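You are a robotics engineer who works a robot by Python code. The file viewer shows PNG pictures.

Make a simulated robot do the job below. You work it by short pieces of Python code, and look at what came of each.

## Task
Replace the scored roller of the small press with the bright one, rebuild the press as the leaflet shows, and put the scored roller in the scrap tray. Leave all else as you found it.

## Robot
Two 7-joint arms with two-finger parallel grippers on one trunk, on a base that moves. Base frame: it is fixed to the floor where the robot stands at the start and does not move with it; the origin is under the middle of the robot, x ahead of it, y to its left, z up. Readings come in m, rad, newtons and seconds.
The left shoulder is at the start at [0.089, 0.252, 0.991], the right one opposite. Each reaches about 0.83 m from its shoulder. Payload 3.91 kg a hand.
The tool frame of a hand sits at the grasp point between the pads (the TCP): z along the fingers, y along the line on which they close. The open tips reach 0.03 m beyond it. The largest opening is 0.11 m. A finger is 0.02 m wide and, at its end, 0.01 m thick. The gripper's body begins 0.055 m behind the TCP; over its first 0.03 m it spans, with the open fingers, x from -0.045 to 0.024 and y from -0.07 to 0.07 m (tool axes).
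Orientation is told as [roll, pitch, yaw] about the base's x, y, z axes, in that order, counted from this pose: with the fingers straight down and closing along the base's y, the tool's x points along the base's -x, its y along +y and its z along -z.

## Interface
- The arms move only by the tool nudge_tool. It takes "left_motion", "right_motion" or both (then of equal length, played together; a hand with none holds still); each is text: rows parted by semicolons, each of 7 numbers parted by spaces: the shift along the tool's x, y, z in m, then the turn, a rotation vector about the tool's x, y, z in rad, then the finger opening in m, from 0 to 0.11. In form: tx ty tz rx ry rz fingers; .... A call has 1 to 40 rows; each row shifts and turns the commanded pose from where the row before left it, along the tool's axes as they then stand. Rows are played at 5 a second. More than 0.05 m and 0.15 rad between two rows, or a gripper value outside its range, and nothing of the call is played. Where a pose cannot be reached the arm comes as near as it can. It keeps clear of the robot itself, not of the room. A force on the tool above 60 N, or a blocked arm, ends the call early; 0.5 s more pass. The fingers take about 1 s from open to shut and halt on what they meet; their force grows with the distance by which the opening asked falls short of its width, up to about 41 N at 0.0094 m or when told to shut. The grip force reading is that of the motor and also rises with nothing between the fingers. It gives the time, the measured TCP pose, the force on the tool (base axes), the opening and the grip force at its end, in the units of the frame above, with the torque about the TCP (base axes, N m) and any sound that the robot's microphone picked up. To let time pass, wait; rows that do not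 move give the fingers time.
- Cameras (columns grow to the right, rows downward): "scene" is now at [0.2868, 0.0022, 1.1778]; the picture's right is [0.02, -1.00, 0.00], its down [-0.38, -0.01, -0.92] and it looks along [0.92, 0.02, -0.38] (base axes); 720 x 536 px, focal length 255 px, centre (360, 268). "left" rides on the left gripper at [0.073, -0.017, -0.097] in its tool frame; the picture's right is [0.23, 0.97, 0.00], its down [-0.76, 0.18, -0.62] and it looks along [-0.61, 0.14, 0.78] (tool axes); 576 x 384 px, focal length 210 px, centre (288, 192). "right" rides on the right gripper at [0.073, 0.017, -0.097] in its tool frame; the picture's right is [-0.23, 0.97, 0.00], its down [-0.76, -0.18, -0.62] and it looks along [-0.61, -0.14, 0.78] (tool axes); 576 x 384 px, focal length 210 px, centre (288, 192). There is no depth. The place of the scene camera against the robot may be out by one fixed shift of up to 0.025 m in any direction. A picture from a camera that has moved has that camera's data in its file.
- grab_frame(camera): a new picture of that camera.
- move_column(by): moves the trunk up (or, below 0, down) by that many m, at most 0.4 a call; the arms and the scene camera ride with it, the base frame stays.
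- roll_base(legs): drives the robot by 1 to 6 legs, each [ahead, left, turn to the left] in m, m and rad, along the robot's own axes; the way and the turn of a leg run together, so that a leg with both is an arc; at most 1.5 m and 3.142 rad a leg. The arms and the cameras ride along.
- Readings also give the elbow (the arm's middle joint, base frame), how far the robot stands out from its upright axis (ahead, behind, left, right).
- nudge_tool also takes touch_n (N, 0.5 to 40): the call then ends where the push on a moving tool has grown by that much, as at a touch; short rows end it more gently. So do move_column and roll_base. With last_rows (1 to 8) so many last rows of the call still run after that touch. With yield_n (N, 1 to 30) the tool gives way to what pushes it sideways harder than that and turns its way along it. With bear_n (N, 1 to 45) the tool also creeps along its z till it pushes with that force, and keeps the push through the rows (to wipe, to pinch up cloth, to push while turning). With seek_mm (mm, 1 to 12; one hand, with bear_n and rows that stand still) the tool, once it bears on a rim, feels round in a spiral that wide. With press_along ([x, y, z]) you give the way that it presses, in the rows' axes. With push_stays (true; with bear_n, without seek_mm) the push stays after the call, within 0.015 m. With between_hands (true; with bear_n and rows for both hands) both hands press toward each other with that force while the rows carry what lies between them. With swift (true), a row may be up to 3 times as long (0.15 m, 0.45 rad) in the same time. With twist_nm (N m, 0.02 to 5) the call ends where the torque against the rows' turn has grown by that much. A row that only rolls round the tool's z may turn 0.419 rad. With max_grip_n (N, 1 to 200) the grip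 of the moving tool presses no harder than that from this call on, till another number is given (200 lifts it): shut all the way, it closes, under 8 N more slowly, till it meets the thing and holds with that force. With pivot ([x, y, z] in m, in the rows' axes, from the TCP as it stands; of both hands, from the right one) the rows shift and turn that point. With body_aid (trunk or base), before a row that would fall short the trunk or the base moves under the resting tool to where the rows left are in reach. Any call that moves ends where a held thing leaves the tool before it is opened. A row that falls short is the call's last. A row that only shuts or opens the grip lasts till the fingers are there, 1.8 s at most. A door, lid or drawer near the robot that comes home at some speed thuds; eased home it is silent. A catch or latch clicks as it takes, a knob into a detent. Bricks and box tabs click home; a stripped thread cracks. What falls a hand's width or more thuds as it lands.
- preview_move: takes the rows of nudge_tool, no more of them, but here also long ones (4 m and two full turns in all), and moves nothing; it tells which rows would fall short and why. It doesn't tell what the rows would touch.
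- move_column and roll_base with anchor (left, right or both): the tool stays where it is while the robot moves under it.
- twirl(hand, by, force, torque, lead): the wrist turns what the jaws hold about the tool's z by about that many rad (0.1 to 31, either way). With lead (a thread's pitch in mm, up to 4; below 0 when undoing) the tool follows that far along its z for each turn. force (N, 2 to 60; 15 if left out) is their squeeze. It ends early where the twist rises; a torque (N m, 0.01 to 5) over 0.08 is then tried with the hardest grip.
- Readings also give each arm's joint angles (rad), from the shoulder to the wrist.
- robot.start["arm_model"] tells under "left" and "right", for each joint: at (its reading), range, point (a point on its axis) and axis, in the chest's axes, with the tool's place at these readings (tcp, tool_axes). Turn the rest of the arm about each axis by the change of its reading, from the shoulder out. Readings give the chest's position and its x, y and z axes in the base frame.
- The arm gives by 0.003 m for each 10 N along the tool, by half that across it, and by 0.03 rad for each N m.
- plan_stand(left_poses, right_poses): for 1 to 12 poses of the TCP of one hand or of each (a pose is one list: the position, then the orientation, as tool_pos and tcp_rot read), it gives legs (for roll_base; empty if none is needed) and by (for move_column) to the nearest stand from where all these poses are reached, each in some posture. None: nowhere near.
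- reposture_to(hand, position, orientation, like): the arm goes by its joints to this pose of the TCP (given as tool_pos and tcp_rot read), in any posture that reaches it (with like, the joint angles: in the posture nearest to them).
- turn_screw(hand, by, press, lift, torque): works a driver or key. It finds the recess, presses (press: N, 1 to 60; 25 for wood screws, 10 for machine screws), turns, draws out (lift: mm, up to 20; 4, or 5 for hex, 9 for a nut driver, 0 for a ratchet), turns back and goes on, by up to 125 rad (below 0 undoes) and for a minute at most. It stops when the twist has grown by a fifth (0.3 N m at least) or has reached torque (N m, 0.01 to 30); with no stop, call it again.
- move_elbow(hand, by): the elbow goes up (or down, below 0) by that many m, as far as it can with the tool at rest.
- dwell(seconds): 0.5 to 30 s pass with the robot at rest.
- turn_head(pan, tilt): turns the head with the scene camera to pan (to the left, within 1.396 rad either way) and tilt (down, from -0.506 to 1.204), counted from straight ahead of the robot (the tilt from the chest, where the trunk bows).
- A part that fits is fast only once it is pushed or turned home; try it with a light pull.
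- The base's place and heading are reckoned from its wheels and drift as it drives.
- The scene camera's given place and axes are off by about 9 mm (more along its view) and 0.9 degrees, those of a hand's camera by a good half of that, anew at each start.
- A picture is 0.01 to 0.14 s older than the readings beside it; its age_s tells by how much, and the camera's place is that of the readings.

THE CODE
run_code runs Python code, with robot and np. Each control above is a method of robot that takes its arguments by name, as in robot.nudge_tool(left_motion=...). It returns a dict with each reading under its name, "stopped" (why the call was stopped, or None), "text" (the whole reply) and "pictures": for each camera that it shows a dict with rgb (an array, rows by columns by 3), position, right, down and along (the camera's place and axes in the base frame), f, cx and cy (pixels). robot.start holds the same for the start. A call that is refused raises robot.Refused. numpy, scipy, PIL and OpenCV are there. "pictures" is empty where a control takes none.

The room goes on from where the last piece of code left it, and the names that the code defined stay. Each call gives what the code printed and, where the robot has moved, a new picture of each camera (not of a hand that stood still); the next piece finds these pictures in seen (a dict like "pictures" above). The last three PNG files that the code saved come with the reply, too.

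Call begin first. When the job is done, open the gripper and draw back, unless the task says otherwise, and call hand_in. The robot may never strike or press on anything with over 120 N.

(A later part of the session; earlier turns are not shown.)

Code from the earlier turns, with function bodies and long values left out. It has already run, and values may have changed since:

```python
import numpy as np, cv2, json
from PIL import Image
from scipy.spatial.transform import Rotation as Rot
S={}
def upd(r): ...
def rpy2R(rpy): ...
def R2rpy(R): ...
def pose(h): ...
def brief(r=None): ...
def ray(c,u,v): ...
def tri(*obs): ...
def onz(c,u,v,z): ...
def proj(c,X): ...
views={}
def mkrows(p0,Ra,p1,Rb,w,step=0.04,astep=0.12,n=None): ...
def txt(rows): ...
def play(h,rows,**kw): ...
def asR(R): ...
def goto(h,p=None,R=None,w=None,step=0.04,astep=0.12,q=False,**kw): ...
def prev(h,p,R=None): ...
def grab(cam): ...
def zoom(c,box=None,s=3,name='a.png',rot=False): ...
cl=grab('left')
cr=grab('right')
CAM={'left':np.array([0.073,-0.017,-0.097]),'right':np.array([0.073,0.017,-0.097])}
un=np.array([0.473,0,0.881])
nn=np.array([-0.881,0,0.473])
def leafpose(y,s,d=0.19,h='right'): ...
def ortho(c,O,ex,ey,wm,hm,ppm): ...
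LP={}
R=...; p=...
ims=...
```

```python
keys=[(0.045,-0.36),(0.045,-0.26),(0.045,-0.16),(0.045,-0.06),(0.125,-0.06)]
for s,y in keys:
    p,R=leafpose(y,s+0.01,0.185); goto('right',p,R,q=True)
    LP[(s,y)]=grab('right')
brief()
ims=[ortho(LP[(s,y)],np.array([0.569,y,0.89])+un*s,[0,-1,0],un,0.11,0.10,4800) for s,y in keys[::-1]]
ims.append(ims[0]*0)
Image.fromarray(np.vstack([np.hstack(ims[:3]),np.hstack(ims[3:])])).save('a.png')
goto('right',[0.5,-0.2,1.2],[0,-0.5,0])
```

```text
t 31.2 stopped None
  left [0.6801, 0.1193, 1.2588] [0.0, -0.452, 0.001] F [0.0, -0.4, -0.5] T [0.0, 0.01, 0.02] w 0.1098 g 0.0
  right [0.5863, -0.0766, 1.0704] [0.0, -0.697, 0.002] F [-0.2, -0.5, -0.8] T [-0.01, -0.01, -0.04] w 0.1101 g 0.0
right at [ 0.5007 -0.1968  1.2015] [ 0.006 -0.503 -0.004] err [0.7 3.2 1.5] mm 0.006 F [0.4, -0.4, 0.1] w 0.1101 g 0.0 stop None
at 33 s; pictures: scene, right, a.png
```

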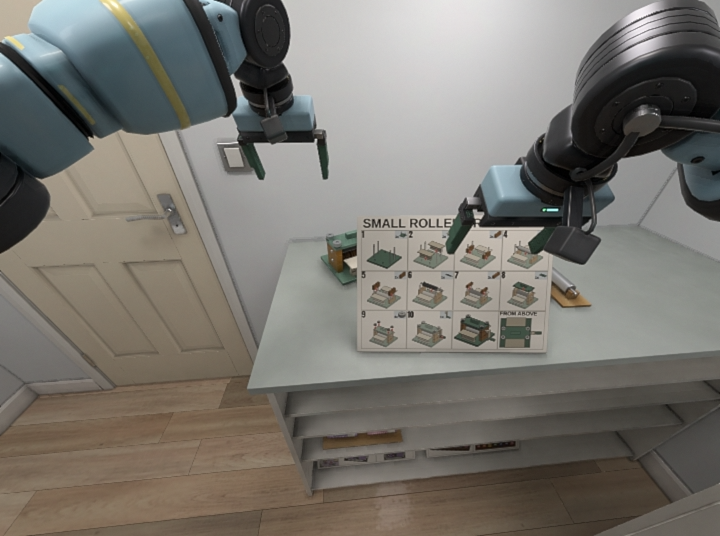

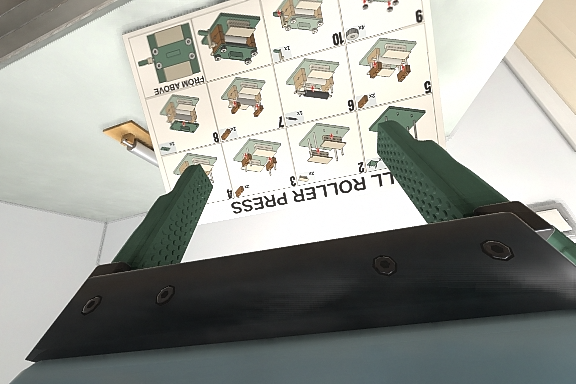

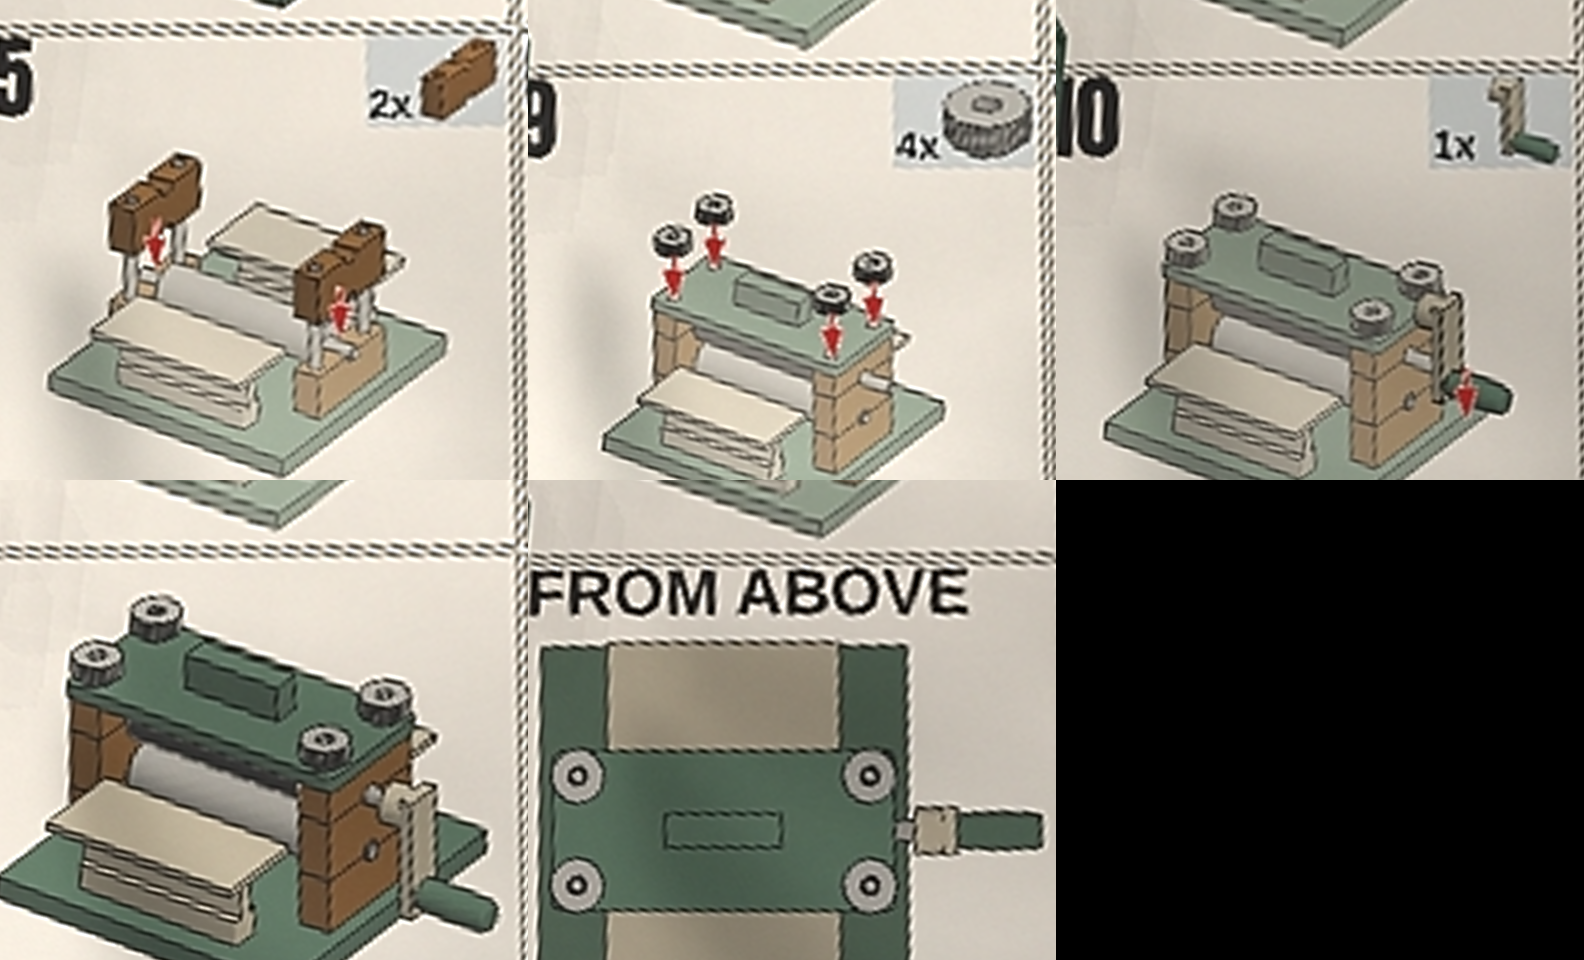

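```python
goto('right',[0.36,-0.3,1.15],[0,0.35,0])
goto('left',[0.45,0.35,1.2],[0,0.2,0])
cl2=grab('left');cr2=grab('right')
zoom(cl2,s=2,name='a.png',rot=True);zoom(cr2,s=2,name='b.png',rot=True)
print(S['text'])
```

```text
right at [ 0.3611 -0.3029  1.149 ] [-0.001  0.352  0.002] err [ 1.1 -2.9 -1. ] mm 0.003 F [0.2, -0.2, -1.1] w 0.1101 g 0.1 stop None
left at [0.4531 0.3494 1.2009] [-0.001  0.201  0.003] err [ 3.1 -0.6  0.9] mm 0.003 F [-0.7, -0.4, -0.4] w 0.1098 g 0.0 stop None
clock: 37.2
left_tool_pos: [0.4531, 0.3494, 1.2009]
left_tcp_rot: [-0.001, 0.201, 0.003]
left_ft_force: [-0.7, -0.4, -0.4]
left_torque: [0.0, 0.02, 0.0]
left_gripper_width: 0.1098
left_grip_force: 0.0
left_joint angles: [2.529, 0.939, -1.836, 1.58, 2.051, -1.95, 0.675]
left_elbow: [0.2323, 0.5018, 1.3082]
right_tool_pos: [0.3615, -0.3045, 1.1488]
right_tcp_rot: [-0.001, 0.352, 0.0]
right_ft_force: [0.0, 0.2, 0.0]
right_torque: [0.0, 0.01, -0.02]
right_gripper_width: 0.1101
right_grip_force: 0.1
right_joint angles: [2.314, 1.058, -1.623, 1.965, -0.984, 1.958, -2.126]
right_elbow: [0.2216, -0.5299, 1.2634]
left joints allow a turn about the tool's z of: [3.665, -2.443]
trunk travel left (down, up): [-0.45, 0.064]
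robot x, y, heading: [0.0004, 0.0008, -0.003]
stands out: [0.549, 0.28, 0.576, 0.596]
chest position: [0.0285, -0.001, 1.1999]
chest axes: [[0.936, 0.0001, -0.3519], [0.0001, 1.0, 0.0004], [0.3519, -0.0004, 0.936]]
head pan, tilt: [-0.002, 0.6]
at 37 s; pictures: scene, right, left, a.png, b.png
```

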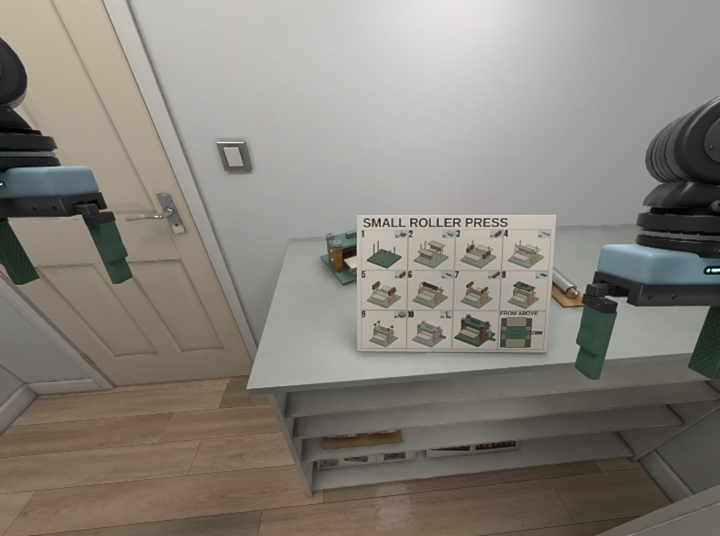

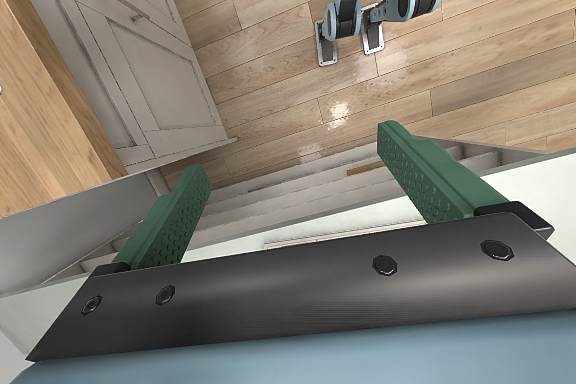

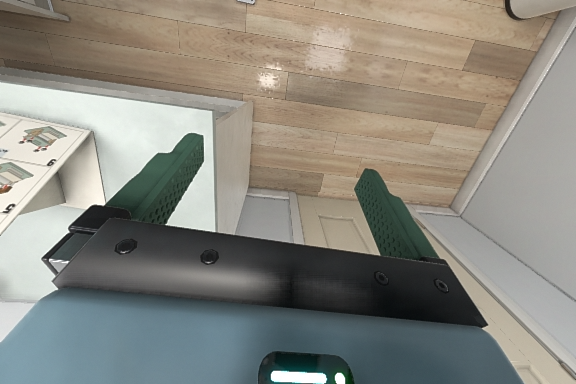

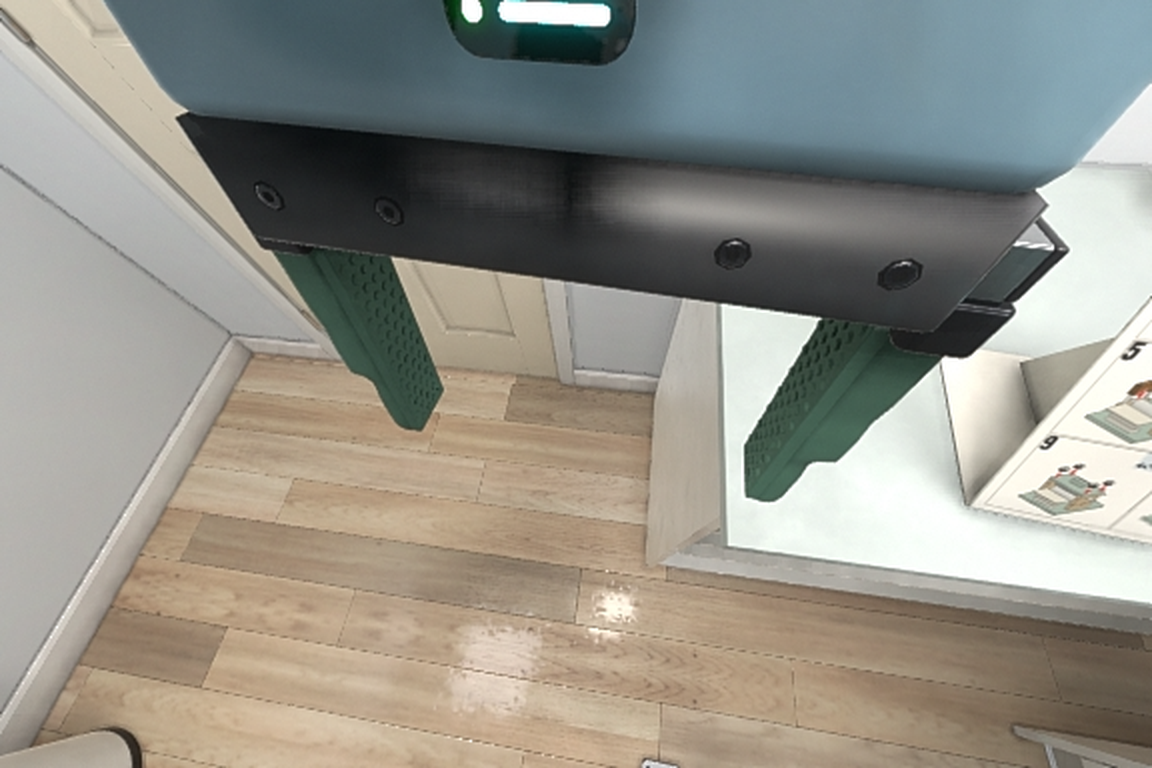

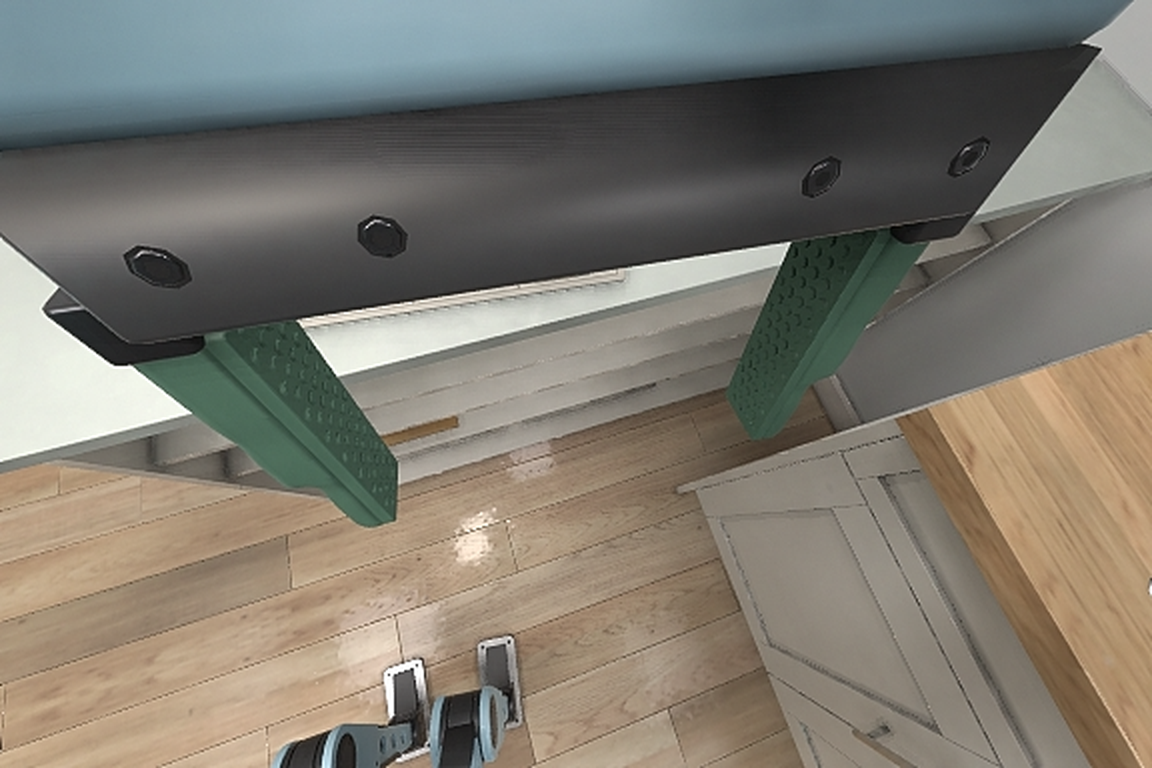

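```python
def un2(u,v): return (576-u/2,384-v/2)
for n,a,z in [('wallcorner',(250,352),0),('wall-table',(655,392),0),('tblfoot',(648,565),0),('leftwall',(10,760),0),('bin',(135,745),0),('tblFL',(726,545),.89),('tblL',(720,305),.89),('leafFL',(968,505),.89),('leafBL',(940,347),.89),('toe',(660,762),0)]:
    print(n,onz(cl2,*un2(*a),z))
for n,a,z in [('toeL',(405,660),0),('toeR',(497,636),0),('kneeL',(290,750),.4),('cabfoot',(680,490),0),('cabfoot2',(795,765),0),('ctr',(928,410),.89),('ctr2',(1150,735),.89),('tblF',(0,462),.89),('tblF',(770,268),.89)]:
    print(n,onz(cr2,*un2(*a),z))
v=views[(-0.6,0.8)];v2=views[(-1.3,0.7)]
print(tri((v,512,779-536),(v2,1052-720,788-536)))
AM=robot.start['arm_model']
def fk(h,q,chest=None):
    m=AM[h];R=np.eye(3);t=np.zeros(3);pts=[];axs=[]
    for i in range(7):
        p=R@np.array(m['point'][i])+t;a=R@np.array(m['axis'][i]);a/=np.linalg.norm(a);pts.append(p);axs.append(a)
        Ri=Rot.from_rotvec(a*(q[i]-m['at'][i])).as_matrix()
        R=Ri@R;t=Ri@(t-p)+p
    tcp=R@np.array(m['tcp'])+t;TR=R@np.array(m['tool_axes']).T
    cp,cR=chest if chest else (np.array(S['chest position']),np.array(S['chest axes']).T)
    return cR@tcp+cp,cR@TR,np.array(pts)@cR.T+cp,np.array(axs)@cR.T
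for h in('left','right'):
    a=fk(h,S[h+'_joint angles']);print(a[0],S[h+'_tool_pos'],a[2][3],S[h+'_elbow'],R2rpy(a[1]))
r=robot.plan_stand(left_poses=[[0.9,0.01,1.0,0,0,0]]);print(r)
r=robot.plan_stand(right_poses=[[0.9,0.01,1.0,0,0,0]]);print(r)
r=robot.plan_stand(right_poses=[[0.78,-0.585,0.93,0,0,0]]);print(r)
```

```text
wallcorner [0.9282 1.7906 0.    ]
wall-table [1.0736 0.2655 0.    ]
tblfoot [0.5224 0.2069 0.    ]
leftwall [-0.2817  1.6975  0.    ]
bin [-0.1795  1.401   0.    ]
tblFL [0.4724 0.2243 0.89  ]
tblL [0.7511 0.2502 0.89  ]
leafFL [0.5584 0.0061 0.89  ]
leafBL [0.7387 0.0047 0.89  ]
toe [0.0995 0.1147 0.    ]
toeL [0.0853 0.1064 0.    ]
toeR [ 0.0853 -0.1271  0.    ]
kneeL [0.0772 0.1691 0.4   ]
cabfoot [ 0.3419 -0.7161  0.    ]
cabfoot2 [-0.3688 -0.8095  0.    ]
ctr [ 0.3533 -0.686   0.89  ]
ctr2 [ 0.0642 -0.7405  0.89  ]
tblF [0.467  0.1274 0.89  ]
tblF [ 0.5377 -0.5828  0.89  ]
(array([ 0.3852, -0.7306,  0.8673]), [0.006935197389849938, 0.0069351973898498995])
[0.452  0.3486 1.2015] [0.4531, 0.3494, 1.2009] [0.2334 0.5024 1.3104] [0.2323, 0.5018, 1.3082] [-0.0019  0.201   0.003 ]
[ 0.3608 -0.3052  1.1491] [0.3615, -0.3045, 1.1488] [ 0.2234 -0.5283  1.2621] [0.2216, -0.5299, 1.2634] [-0.0006  0.3518 -0.0003]
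{'stopped': None, 'text': 'legs: [[0.225, -0.15, 0.0], [0.0, 0.0, -0.524]]\nby: 0.0', 'legs': [[0.225, -0.15, 0.0], [0.0, 0.0, -0.524]], 'by': 0.0, 'pictures': {}}
{'stopped': None, 'text': 'legs: [[0.225, 0.075, 0.0], [0.0, 0.0, 0.524]]\nby: -0.1', 'legs': [[0.225, 0.075, 0.0], [0.0, 0.0, 0.524]], 'by': -0.1, 'pictures': {}}
{'stopped': None, 'text': 'legs: [[0.225, -0.15, 0.0]]\nby: -0.1', 'legs': [[0.225, -0.15, 0.0]], 'by': -0.1, 'pictures': {}}
at 37 s; pictures: scene
```

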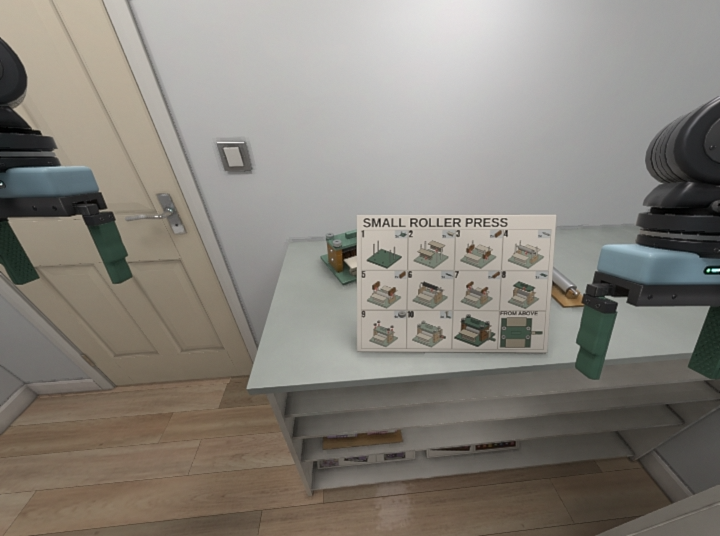

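```python
goto('left',[0.36,0.24,1.27],[0,0,0])
goto('right',[0.38,-0.28,1.25],[0,0,0])
r=upd(robot.roll_base(legs=[[0.24,-0.24,0]]));print(r['text'])
```

```text
left at [0.358  0.2413 1.27  ] [ 0.002  0.002 -0.003] err [-2.   1.3  0. ] mm 0.004 F [0.5, -0.1, 0.7] w 0.1098 g 0.0 stop None
right at [ 0.3803 -0.2806  1.2505] [-0.002  0.005  0.   ] err [ 0.3 -0.6  0.5] mm 0.005 F [0.1, -0.6, 0.7] w 0.1101 g 0.1 stop None
clock: 42.8
left_tool_pos: [0.5971, 0.007, 1.2694]
left_tcp_rot: [0.003, 0.0, -0.003]
left_ft_force: [-0.1, -0.1, -0.7]
left_torque: [0.01, -0.01, 0.0]
left_gripper_width: 0.1098
left_grip_force: 0.0
left_joint angles: [2.74, 0.89, -1.698, 1.946, 2.239, -1.848, 1.115]
left_elbow: [0.4484, 0.2572, 1.3614]
right_tool_pos: [0.6188, -0.5149, 1.251]
right_tcp_rot: [-0.002, 0.004, 0.001]
right_ft_force: [0.0, 0.8, 0.1]
right_torque: [0.03, 0.03, 0.02]
right_gripper_width: 0.1101
right_grip_force: 0.1
right_joint angles: [2.566, 0.976, -1.564, 1.92, -1.028, 1.936, -2.094]
right_elbow: [0.4523, -0.7429, 1.3178]
trunk travel left (down, up): [-0.45, 0.064]
robot x, y, heading: [0.2368, -0.2373, -0.001]
stands out: [0.432, 0.28, 0.56, 0.579]
chest position: [0.2674, -0.2353, 1.2006]
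chest axes: [[0.9361, -0.0001, -0.3517], [0.0002, 1.0, 0.0004], [0.3517, -0.0004, 0.9361]]
head pan, tilt: [-0.002, 0.6]
at 43 s; pictures: scene, right, left
```

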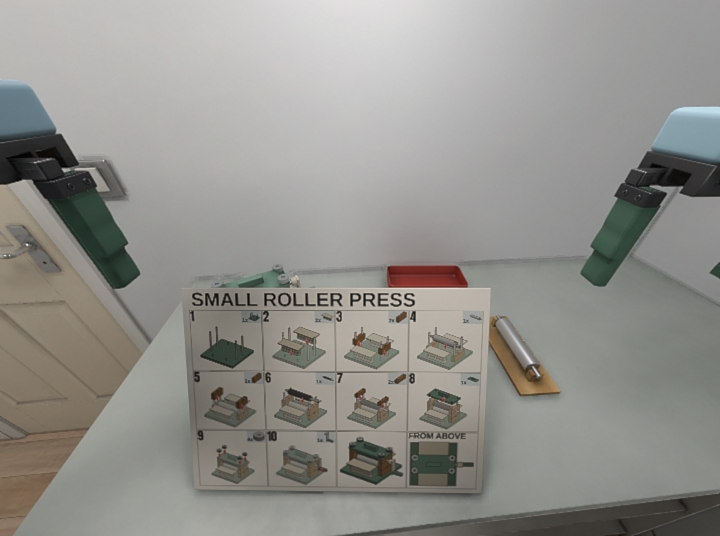

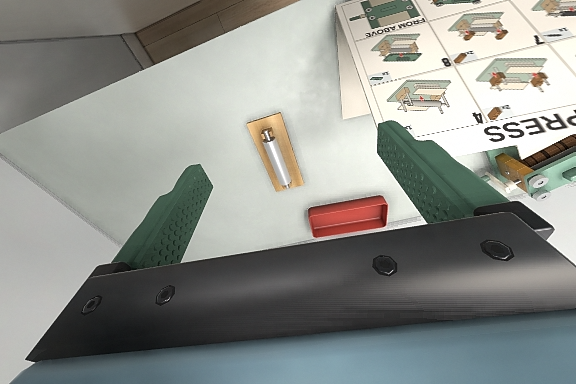

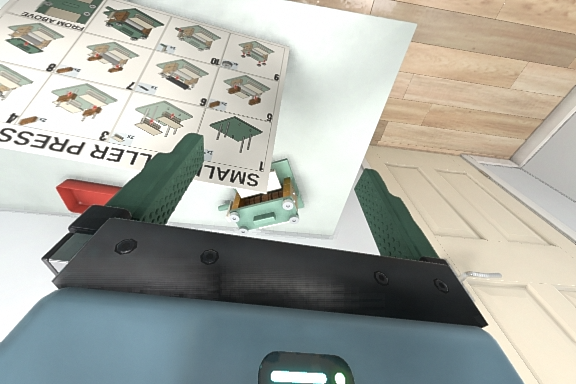

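```python
goto('right',[0.70,-0.60,1.12],[0,0,0])
goto('right',[0.72,-0.61,1.01],[0,0,0]);ca=grab('right')
goto('right',[0.80,-0.59,1.01],[0,0,0]);cb=grab('right')
def side(cs,box=(138,0,438,240),s=3,name='a.png'):
    ims=[np.array(Image.fromarray(c['rgb']).crop(box).resize(((box[2]-box[0])*s,(box[3]-box[1])*s),Image.LANCZOS)) for c in cs]
    Image.fromarray(np.hstack(ims)).save(name)
side([ca,cb],box=(188,0,388,240),s=4)
```

```text
right at [ 0.6979 -0.601   1.1223] [-0.003  0.001 -0.001] err [-2.1 -1.   2.3] mm 0.003 F [-0.5, 1.2, 0.6] w 0.1101 g 0.0 stop None
right at [ 0.7212 -0.6097  1.007 ] [-0.003  0.001 -0.001] err [ 1.2  0.3 -3. ] mm 0.003 F [0.6, 0.5, 0.3] w 0.1101 g 0.1 stop None
right at [ 0.8018 -0.5904  1.0098] [ 0.009 -0.005  0.001] err [ 1.8 -0.4 -0.2] mm 0.01 F [-0.1, -0.4, 1.1] w 0.1101 g 0.0 stop None
at 47 s; pictures: scene, right, a.png
```

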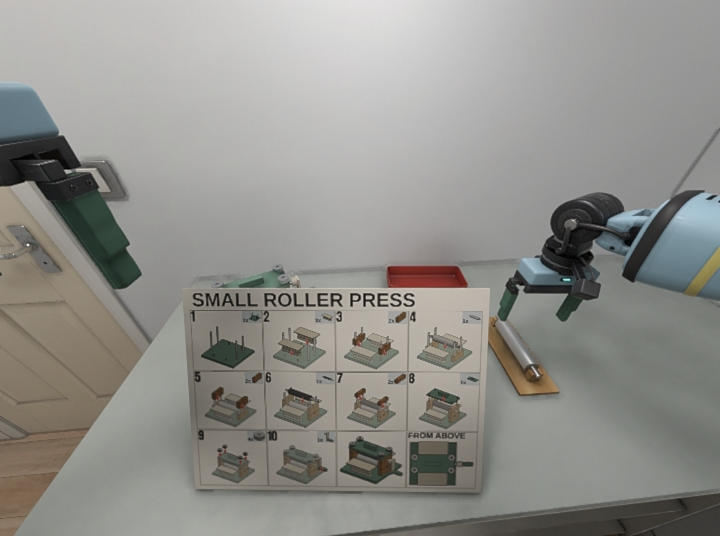

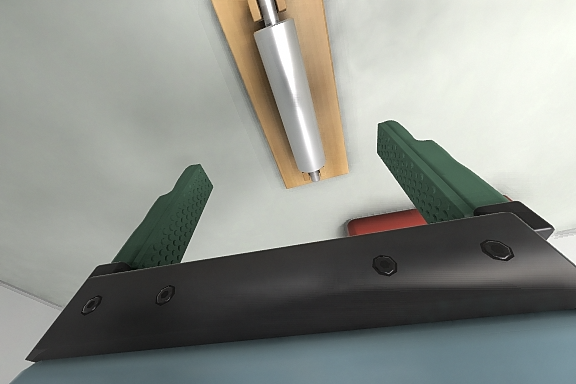

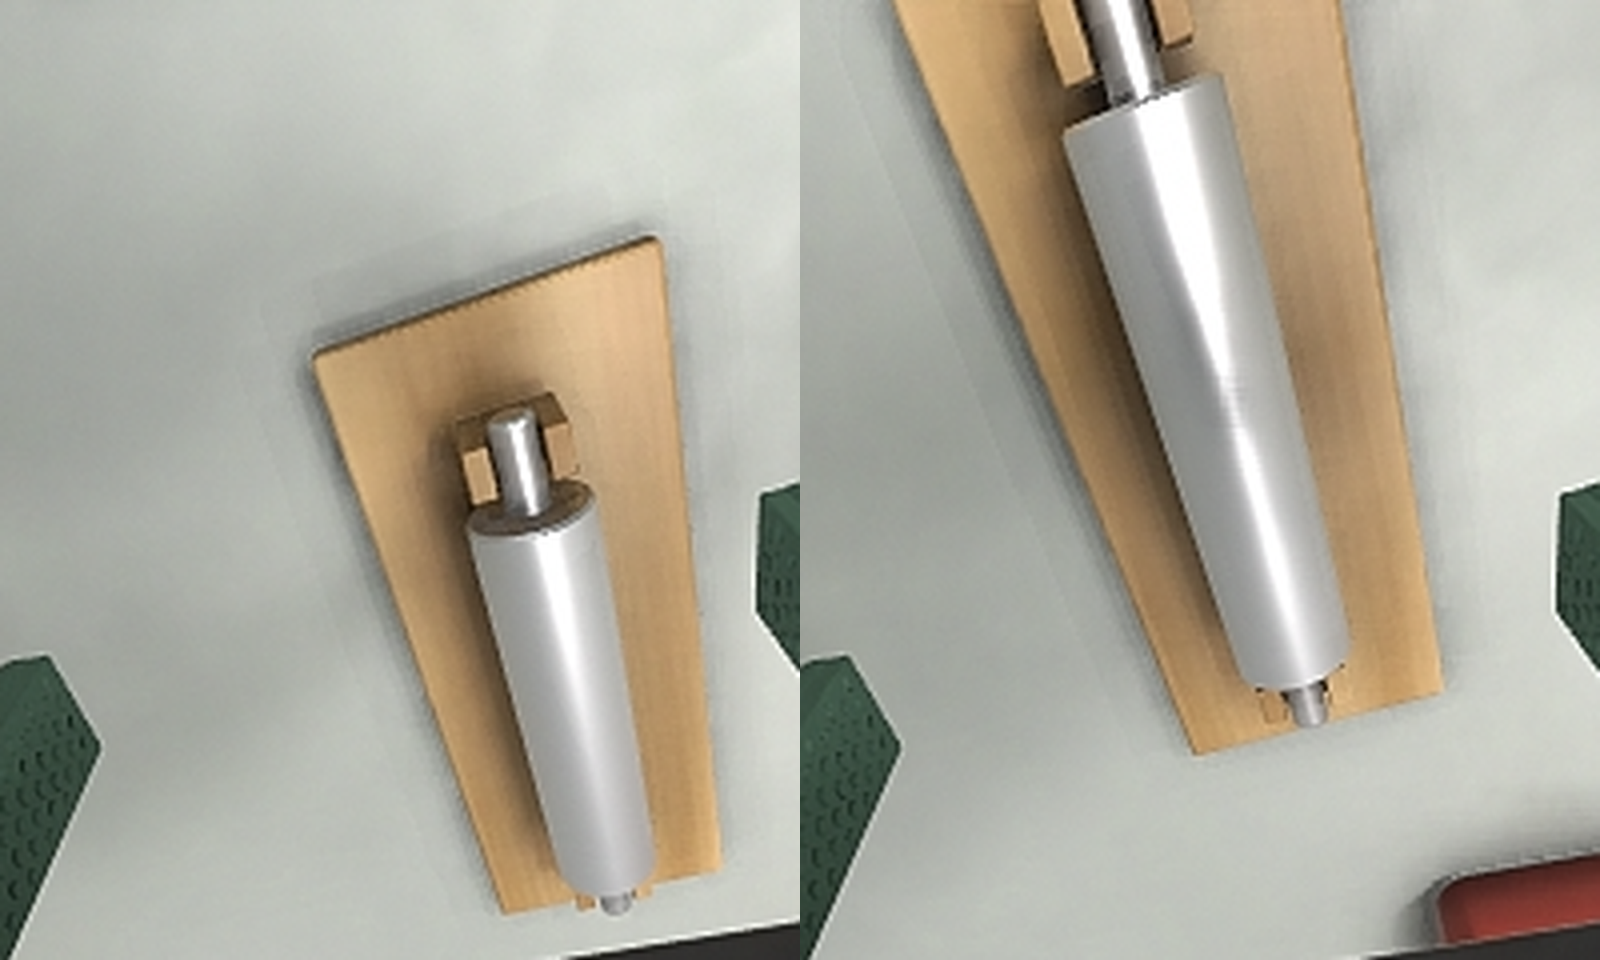

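```python
A=lambda u,v:(188+u/4,v/4); B=lambda u,v:(188+(u-800)/4,v/4)
print('nearface',tri((ca,*A(532,507)),(cb,*B(1142,101))))
print('nearL',tri((ca,*A(468,528)),(cb,*B(1064,130))))
print('nearR',tri((ca,*A(594,490)),(cb,*B(1222,72))))
print('fartip',tri((ca,*A(617,903)),(cb,*B(1311,714))))
print('corner',tri((ca,*A(505,913)),(cb,*B(1196,755))),tri((ca,*A(722,868)),(cb,*B(1443,690))))
for z in(0.91,0.915,0.92):
    print(z,onz(ca,*A(511,421),z),onz(ca,*A(532,507),z),onz(cb,*B(1142,101),z),onz(cb,*B(1295,655),z),onz(cb,*B(1311,714),z))
```

```text
nearface (array([ 0.726 , -0.581 ,  0.9173]), [0.0003294753667715707, 0.0003294753667715266])
nearL (array([ 0.7268, -0.5958,  0.919 ]), [2.4087810439825264e-05, 2.4087810439860565e-05])
nearR (array([ 0.7255, -0.5666,  0.9167]), [0.00012123170297546354, 0.00012123170297570226])
fartip (array([ 0.8637, -0.5716,  0.918 ]), [0.0002930206491127417, 0.0002930206491126389])
corner (array([ 0.8893, -0.6099,  0.8925]), [0.0003816881403529065, 0.0003816881403530086]) (array([ 0.8827, -0.5309,  0.8928]), [0.00022560886066335612, 0.0002256088606637967])
0.91 [ 0.7083 -0.5821  0.91  ] [ 0.729  -0.5802  0.91  ] [ 0.7261 -0.5816  0.91  ] [ 0.8492 -0.5731  0.91  ] [ 0.8696 -0.5718  0.91  ]
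0.915 [ 0.7068 -0.5824  0.915 ] [ 0.7269 -0.5805  0.915 ] [ 0.7261 -0.5814  0.915 ] [ 0.8461 -0.5731  0.915 ] [ 0.866  -0.5718  0.915 ]
0.92 [ 0.7052 -0.5827  0.92  ] [ 0.7248 -0.5809  0.92  ] [ 0.7261 -0.5812  0.92  ] [ 0.843  -0.5731  0.92  ] [ 0.8624 -0.5719  0.92  ]
at 47 s; pictures: none, as the robot has not moved
```

```python
goto('right',[0.7853,-0.577,0.99],[0,0,0.068],w=0.06)
goto('right',[0.7853,-0.577,0.94],[0,0,0.068],step=0.01,touch_n=5)
zoom(grab('right'),(138,0,438,260),4)
```

```text
right at [ 0.7849 -0.5763  0.9923] [-0.004  0.002  0.068] err [-0.4  0.7  2.3] mm 0.004 F [-0.2, -0.5, 0.5] w 0.0603 g 0.1 stop None
right at [ 0.785  -0.576   0.9392] [-0.004  0.002  0.068] err [-0.3  1.  -0.8] mm 0.004 F [-0.2, 0.9, 0.4] w 0.0603 g 0.1 stop None
at 50 s; pictures: scene, right, a.png
```

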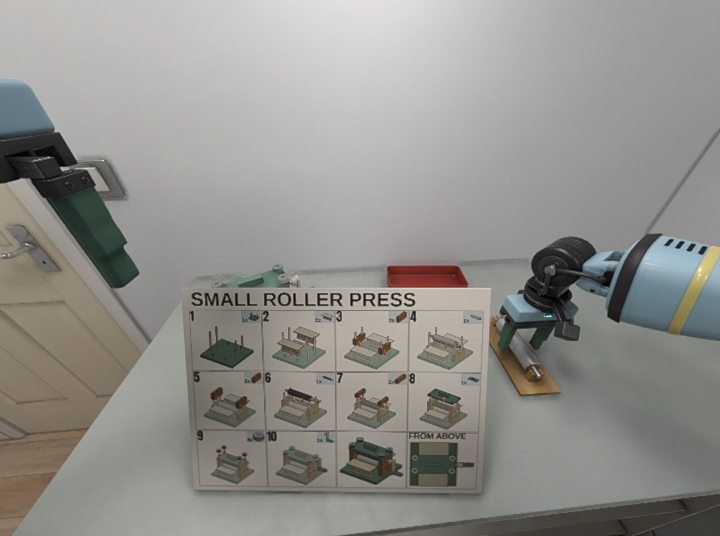

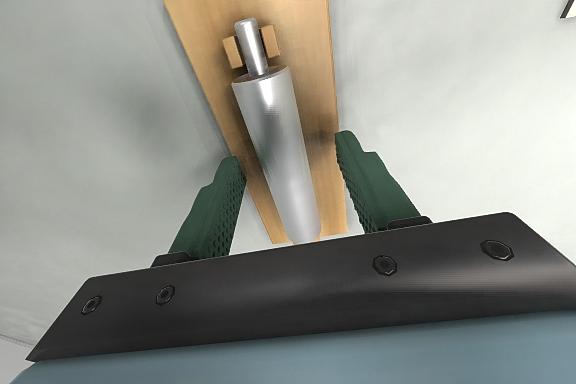

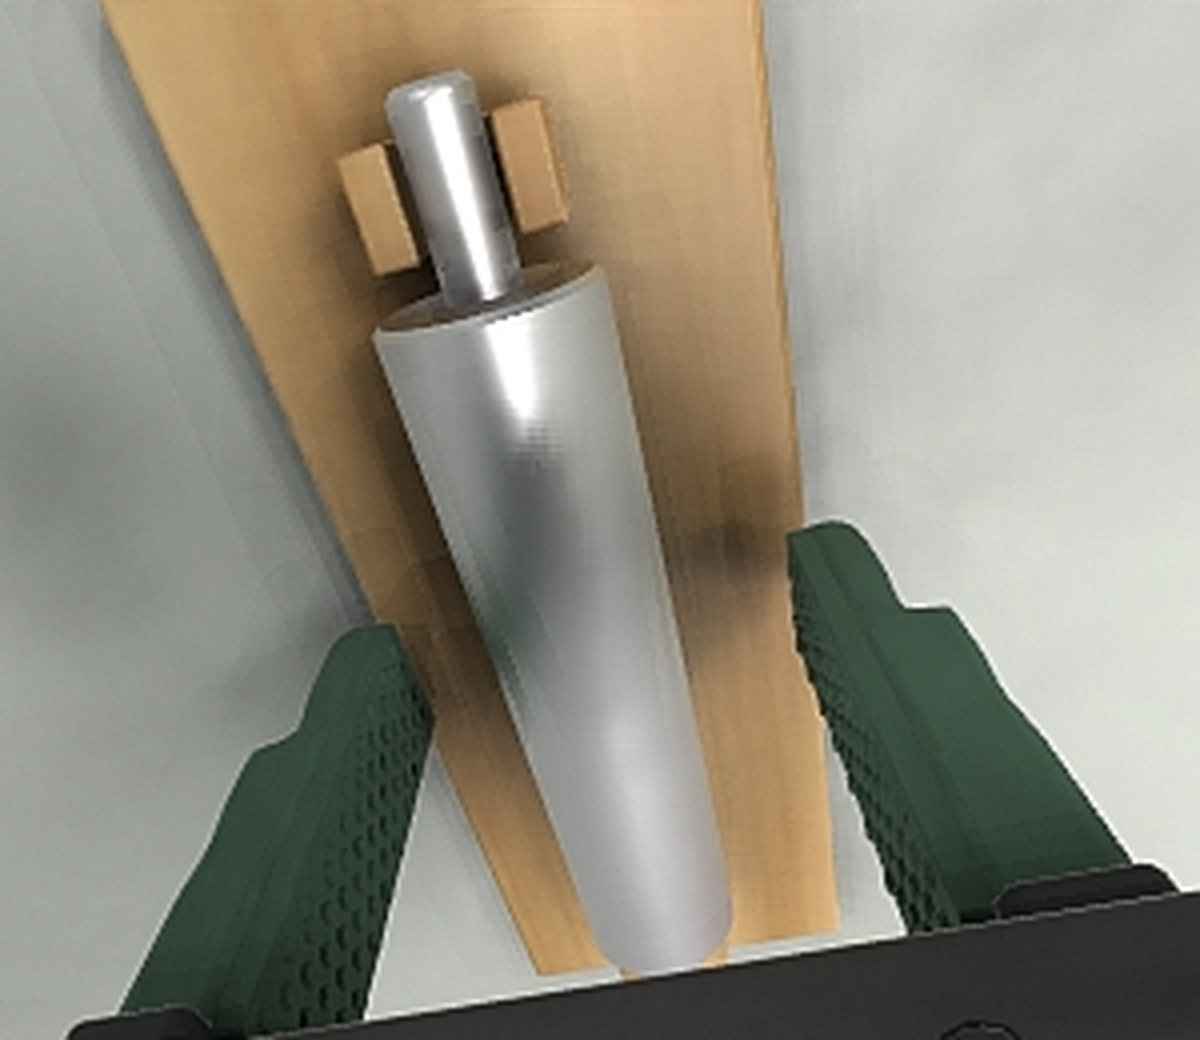

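```python
def grip(h,w,n=2,**kw):
    r=play(h,[[0,0,0,0,0,0,w]]*n,**kw)
    print(h,'grip w',S[h+'_gripper_width'],'g',S[h+'_grip_force'],'F',S[h+'_ft_force'],'T',S[h+'_torque'],'pos',S[h+'_tool_pos'],S[h+'_tcp_rot'],'stop',r['stopped']); return r
def feel(h,t=1.0):
    r=upd(robot.dwell(seconds=t)); print(h,'meanF',S[h+'_ft_force'],'T',S[h+'_torque'],'pos',S[h+'_tool_pos'],S[h+'_tcp_rot'],'w',S[h+'_gripper_width']); return np.array(S[h+'_ft_force'])
goto('right',[0.7853,-0.577,0.934],[0,0,0.068],step=0.01,touch_n=5)
feel('right')
r=grip('right',0.0,4);print(r['text'])
goto('right',[0.7853,-0.577,0.97],step=0.008)
feel('right')
```

```text
right at [ 0.7843 -0.5782  0.9344] [0.006 0.001 0.067] err [-1.  -1.2  0.4] mm 0.006 F [0.2, -0.3, 0.5] w 0.0603 g 0.1 stop None
right meanF [0.1, -1.0, 0.0] T [0.01, 0.01, 0.03] pos [0.7842, -0.5781, 0.9343] [0.006, 0.002, 0.067] w 0.0603
right grip w 0.0293 g 41.0 F [-0.4, -1.9, 0.9] T [-0.08, 0.06, -0.02] pos [0.7842, -0.5785, 0.9344] [0.0, 0.001, 0.067] stop None
clock: 53.3
left_tool_pos: [0.5966, 0.0065, 1.2698]
left_tcp_rot: [0.003, 0.0, -0.003]
left_ft_force: [-0.4, 0.3, -0.5]
left_mean force: [-0.16, 0.28, 0.12]
left_torque: [0.03, 0.02, 0.02]
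left_gripper_width: 0.1098
left_grip_force: 0.0
left_joint angles: [2.738, 0.89, -1.693, 1.946, 2.239, -1.852, 1.117]
left_elbow: [0.4483, 0.2562, 1.3615]
right_tool_pos: [0.7842, -0.5785, 0.9344]
right_tcp_rot: [0.0, 0.001, 0.067]
right_ft_force: [-0.4, -1.9, 0.9]
right_mean force: [0.08, -1.26, 0.45]
right_torque: [-0.08, 0.06, -0.02]
right_gripper_width: 0.0293
right_grip_force: 41.0
right_joint angles: [1.955, 0.876, -1.81, 1.489, -1.536, 1.353, -2.602]
right_elbow: [0.5213, -0.725, 1.1903]
right joints allow a turn about the tool's z of: [5.585, -0.349]
trunk travel left (down, up): [-0.45, 0.064]
robot x, y, heading: [0.2369, -0.2374, -0.001]
stands out: [0.598, 0.28, 0.56, 0.562]
chest position: [0.2666, -0.236, 1.1997]
chest axes: [[0.9356, -0.0001, -0.353], [0.0002, 1.0, 0.0002], [0.353, -0.0003, 0.9356]]
head pan, tilt: [-0.002, 0.6]
right at [ 0.7847 -0.5761  0.9683] [ 0.004 -0.001  0.067] err [-0.6  0.9 -1.7] mm 0.004 F [-0.2, -0.3, -7.8] w 0.0293 g 41.0 stop None
right meanF [0.2, 0.0, -6.9] T [0.01, 0.06, -0.01] pos [0.7849, -0.5763, 0.9688] [0.004, -0.001, 0.067] w 0.0293
at 57 s; pictures: scene, right
```

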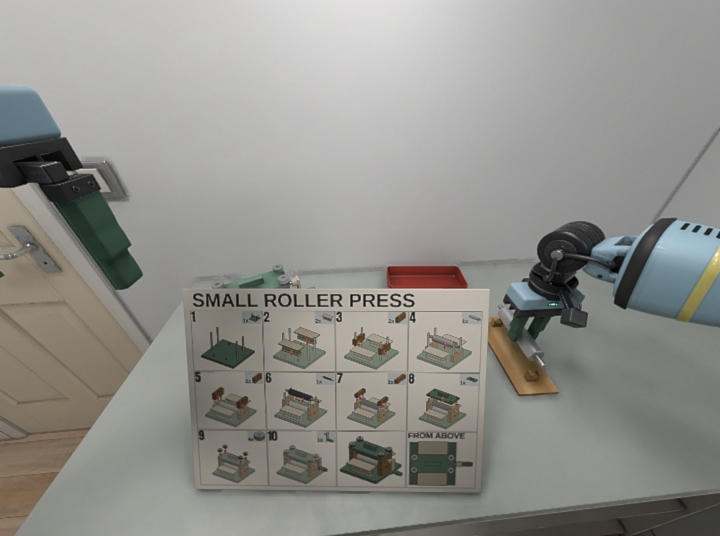

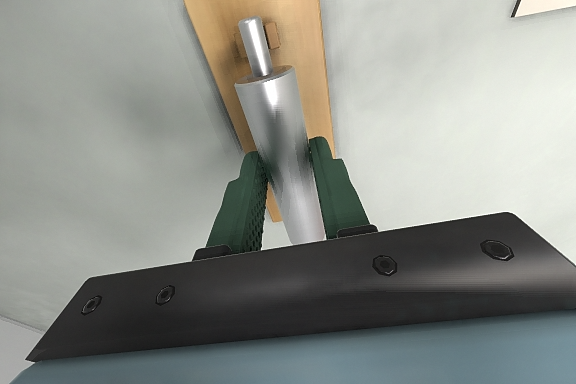

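```python
goto('right',[0.76,-0.58,1.1],step=0.025)
goto('right',[0.6,-0.5,1.25],[0,0,0],step=0.025)
r=upd(robot.roll_base(legs=[[-0.1,0.2,0],[0,0.7,0]]));brief(r);print(S['robot x, y, heading'])
```

```text
right at [ 0.7601 -0.5786  1.1011] [ 0.004 -0.001  0.067] err [0.1 1.4 1.1] mm 0.0 F [0.3, -0.3, -7.3] w 0.0293 g 40.8 stop None
right at [ 0.5977 -0.5024  1.25  ] [-0.001  0.001  0.007] err [-2.3 -2.4  0. ] mm 0.007 F [0.2, -1.4, -6.7] w 0.0293 g 40.9 stop None
t 69.2 stopped None
  left [0.4948, 0.9186, 1.2693] [0.002, 0.0, -0.002] F [0.9, -0.5, 0.2] T [-0.03, 0.01, 0.0] w 0.1098 g 0.0
  right [0.4998, 0.4092, 1.2498] [-0.002, -0.004, 0.001] F [0.3, 0.2, -6.2] T [-0.01, 0.08, -0.03] w 0.0293 g 40.9
[0.1356, 0.6774, -0.001]
at 69 s; pictures: scene, right, left
```

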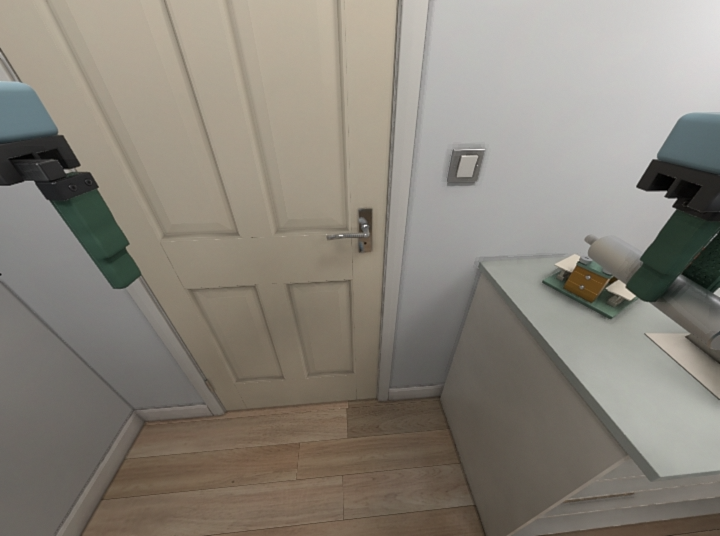

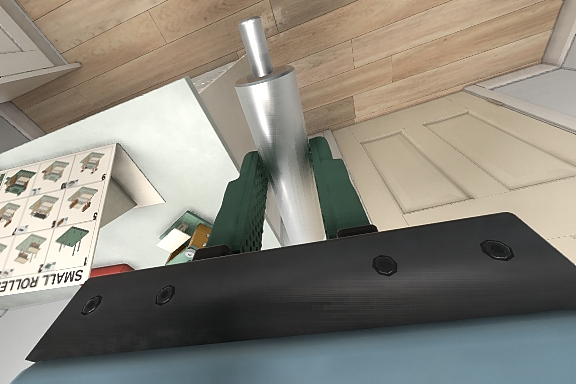

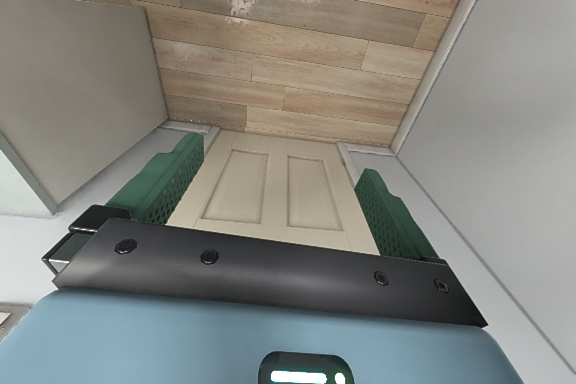

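```python
c=seen['scene']
for n,a,z in [('tblFL',(659,476),.888),('tblBL',(479,258),.888),('wallfoot',(440,397),0),('doorfoot',(225,412),0)]: print(n,onz(c,*a,z))
r=upd(robot.roll_base(legs=[[0.2,0,0],[0,0,-1.40]]));brief(r);print(S['robot x, y, heading'])
```

```text
tblFL [0.4826 0.2208 0.888 ]
tblBL [1.1049 0.2558 0.888 ]
wallfoot [1.0919 0.2392 0.    ]
doorfoot [1.0113 1.3782 0.    ]
t 74.1 stopped None
  left [0.6377, 0.3657, 1.2696] [0.005, 0.003, -1.394] F [-1.1, -0.1, -0.2] T [0.02, -0.01, 0.0] w 0.1098 g 0.1
  right [0.1362, 0.2714, 1.2502] [0.001, -0.003, -1.392] F [0.0, -0.5, -6.3] T [0.09, 0.03, 0.01] w 0.0293 g 40.5
[0.3371, 0.6761, -1.39]
at 74 s; pictures: scene, right, left
```

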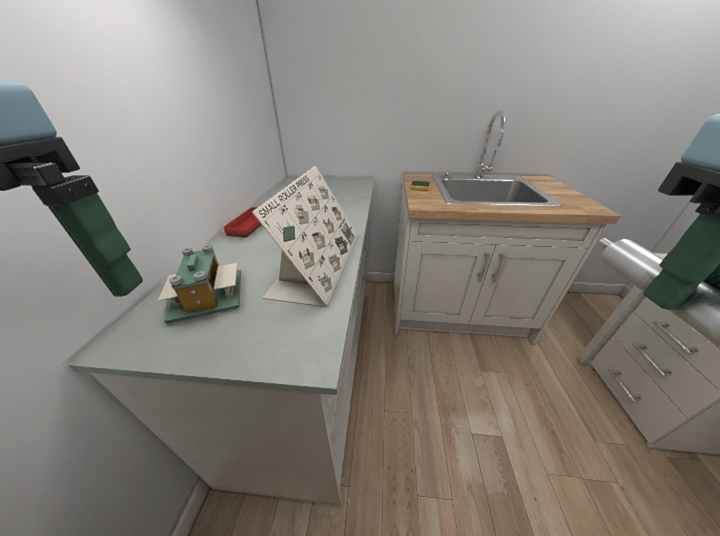

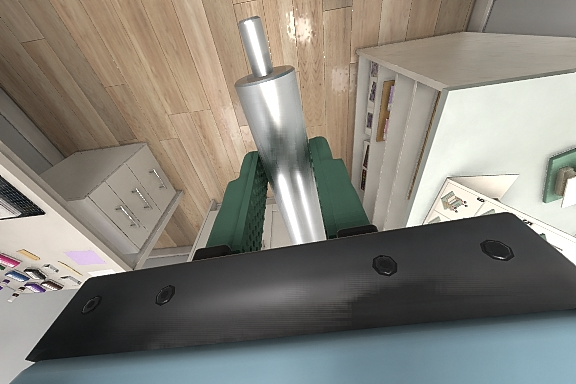

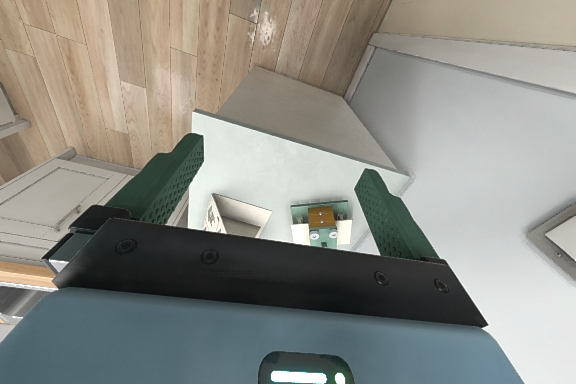

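```python
c=seen['scene']
for n,a,z in [('tblFL',(336,390),.888),('tblBL',(70,364),.888),('pressA',(166,325),.888),('pressB',(239,308),.888),('leafA',(327,305),.888),('leafB',(263,297),.888),('drawers',(650,447),0),('drawers',(580,362),0)]: print(n,onz(c,*a,z))
r=upd(robot.roll_base(legs=[[0.2,0.0,0]]));brief(r);print(S['robot x, y, heading'],S['left_elbow'])
upd(robot.turn_head(pan=0.6,tilt=0.5))
goto('left',[0.74,0.2,1.17],[0,0,-1.05]);print(S['left_elbow'],S['left_joint angles'])
goto('left',[0.80,0.14,1.08],[0,0,-1.05]);print(S['left_elbow'],S['left_joint angles'])
P1=grab('left');zoom(P1,(138,0,438,260),4)
```

```text
tblFL [0.4671 0.2103 0.888 ]
tblBL [1.0452 0.2553 0.888 ]
pressA [0.9308 0.121  0.888 ]
pressB [0.7848 0.0322 0.888 ]
leafA [ 0.5533 -0.0216  0.888 ]
leafB [ 0.7428 -0.0214  0.888 ]
drawers [-0.8749 -0.27    0.    ]
drawers [-0.7914 -0.7206  0.    ]
t 76.3 stopped None
  left [0.6723, 0.1718, 1.2704] [0.003, 0.001, -1.393] F [0.3, -0.1, -0.5] T [0.0, -0.01, -0.01] w 0.1098 g 0.1
  right [0.1725, 0.0793, 1.2503] [0.001, -0.003, -1.392] F [-0.6, -0.2, -6.0] T [0.05, -0.02, 0.0] w 0.0293 g 41.2
[0.3698, 0.4795, -1.388] [0.8932, 0.3638, 1.3577]
left at [0.7407 0.1987 1.1696] [ 0.002  0.004 -1.051] err [ 0.7 -1.3 -0.4] mm 0.005 F [-0.1, -0.1, -0.4] w 0.1098 g 0.1 stop None
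[0.9436, 0.4241, 1.287] [2.693, 1.197, -1.848, 2.192, 2.047, -1.77, 1.342]
left at [0.8003 0.1422 1.0816] [-0.002 -0.004 -1.051] err [0.3 2.2 1.6] mm 0.005 F [-0.4, 1.2, -0.8] w 0.1098 g 0.1 stop None
[0.9457, 0.4134, 1.2554] [2.461, 1.227, -1.955, 2.037, 1.778, -1.599, 1.117]
at 80 s; pictures: scene, right, left, a.png
```

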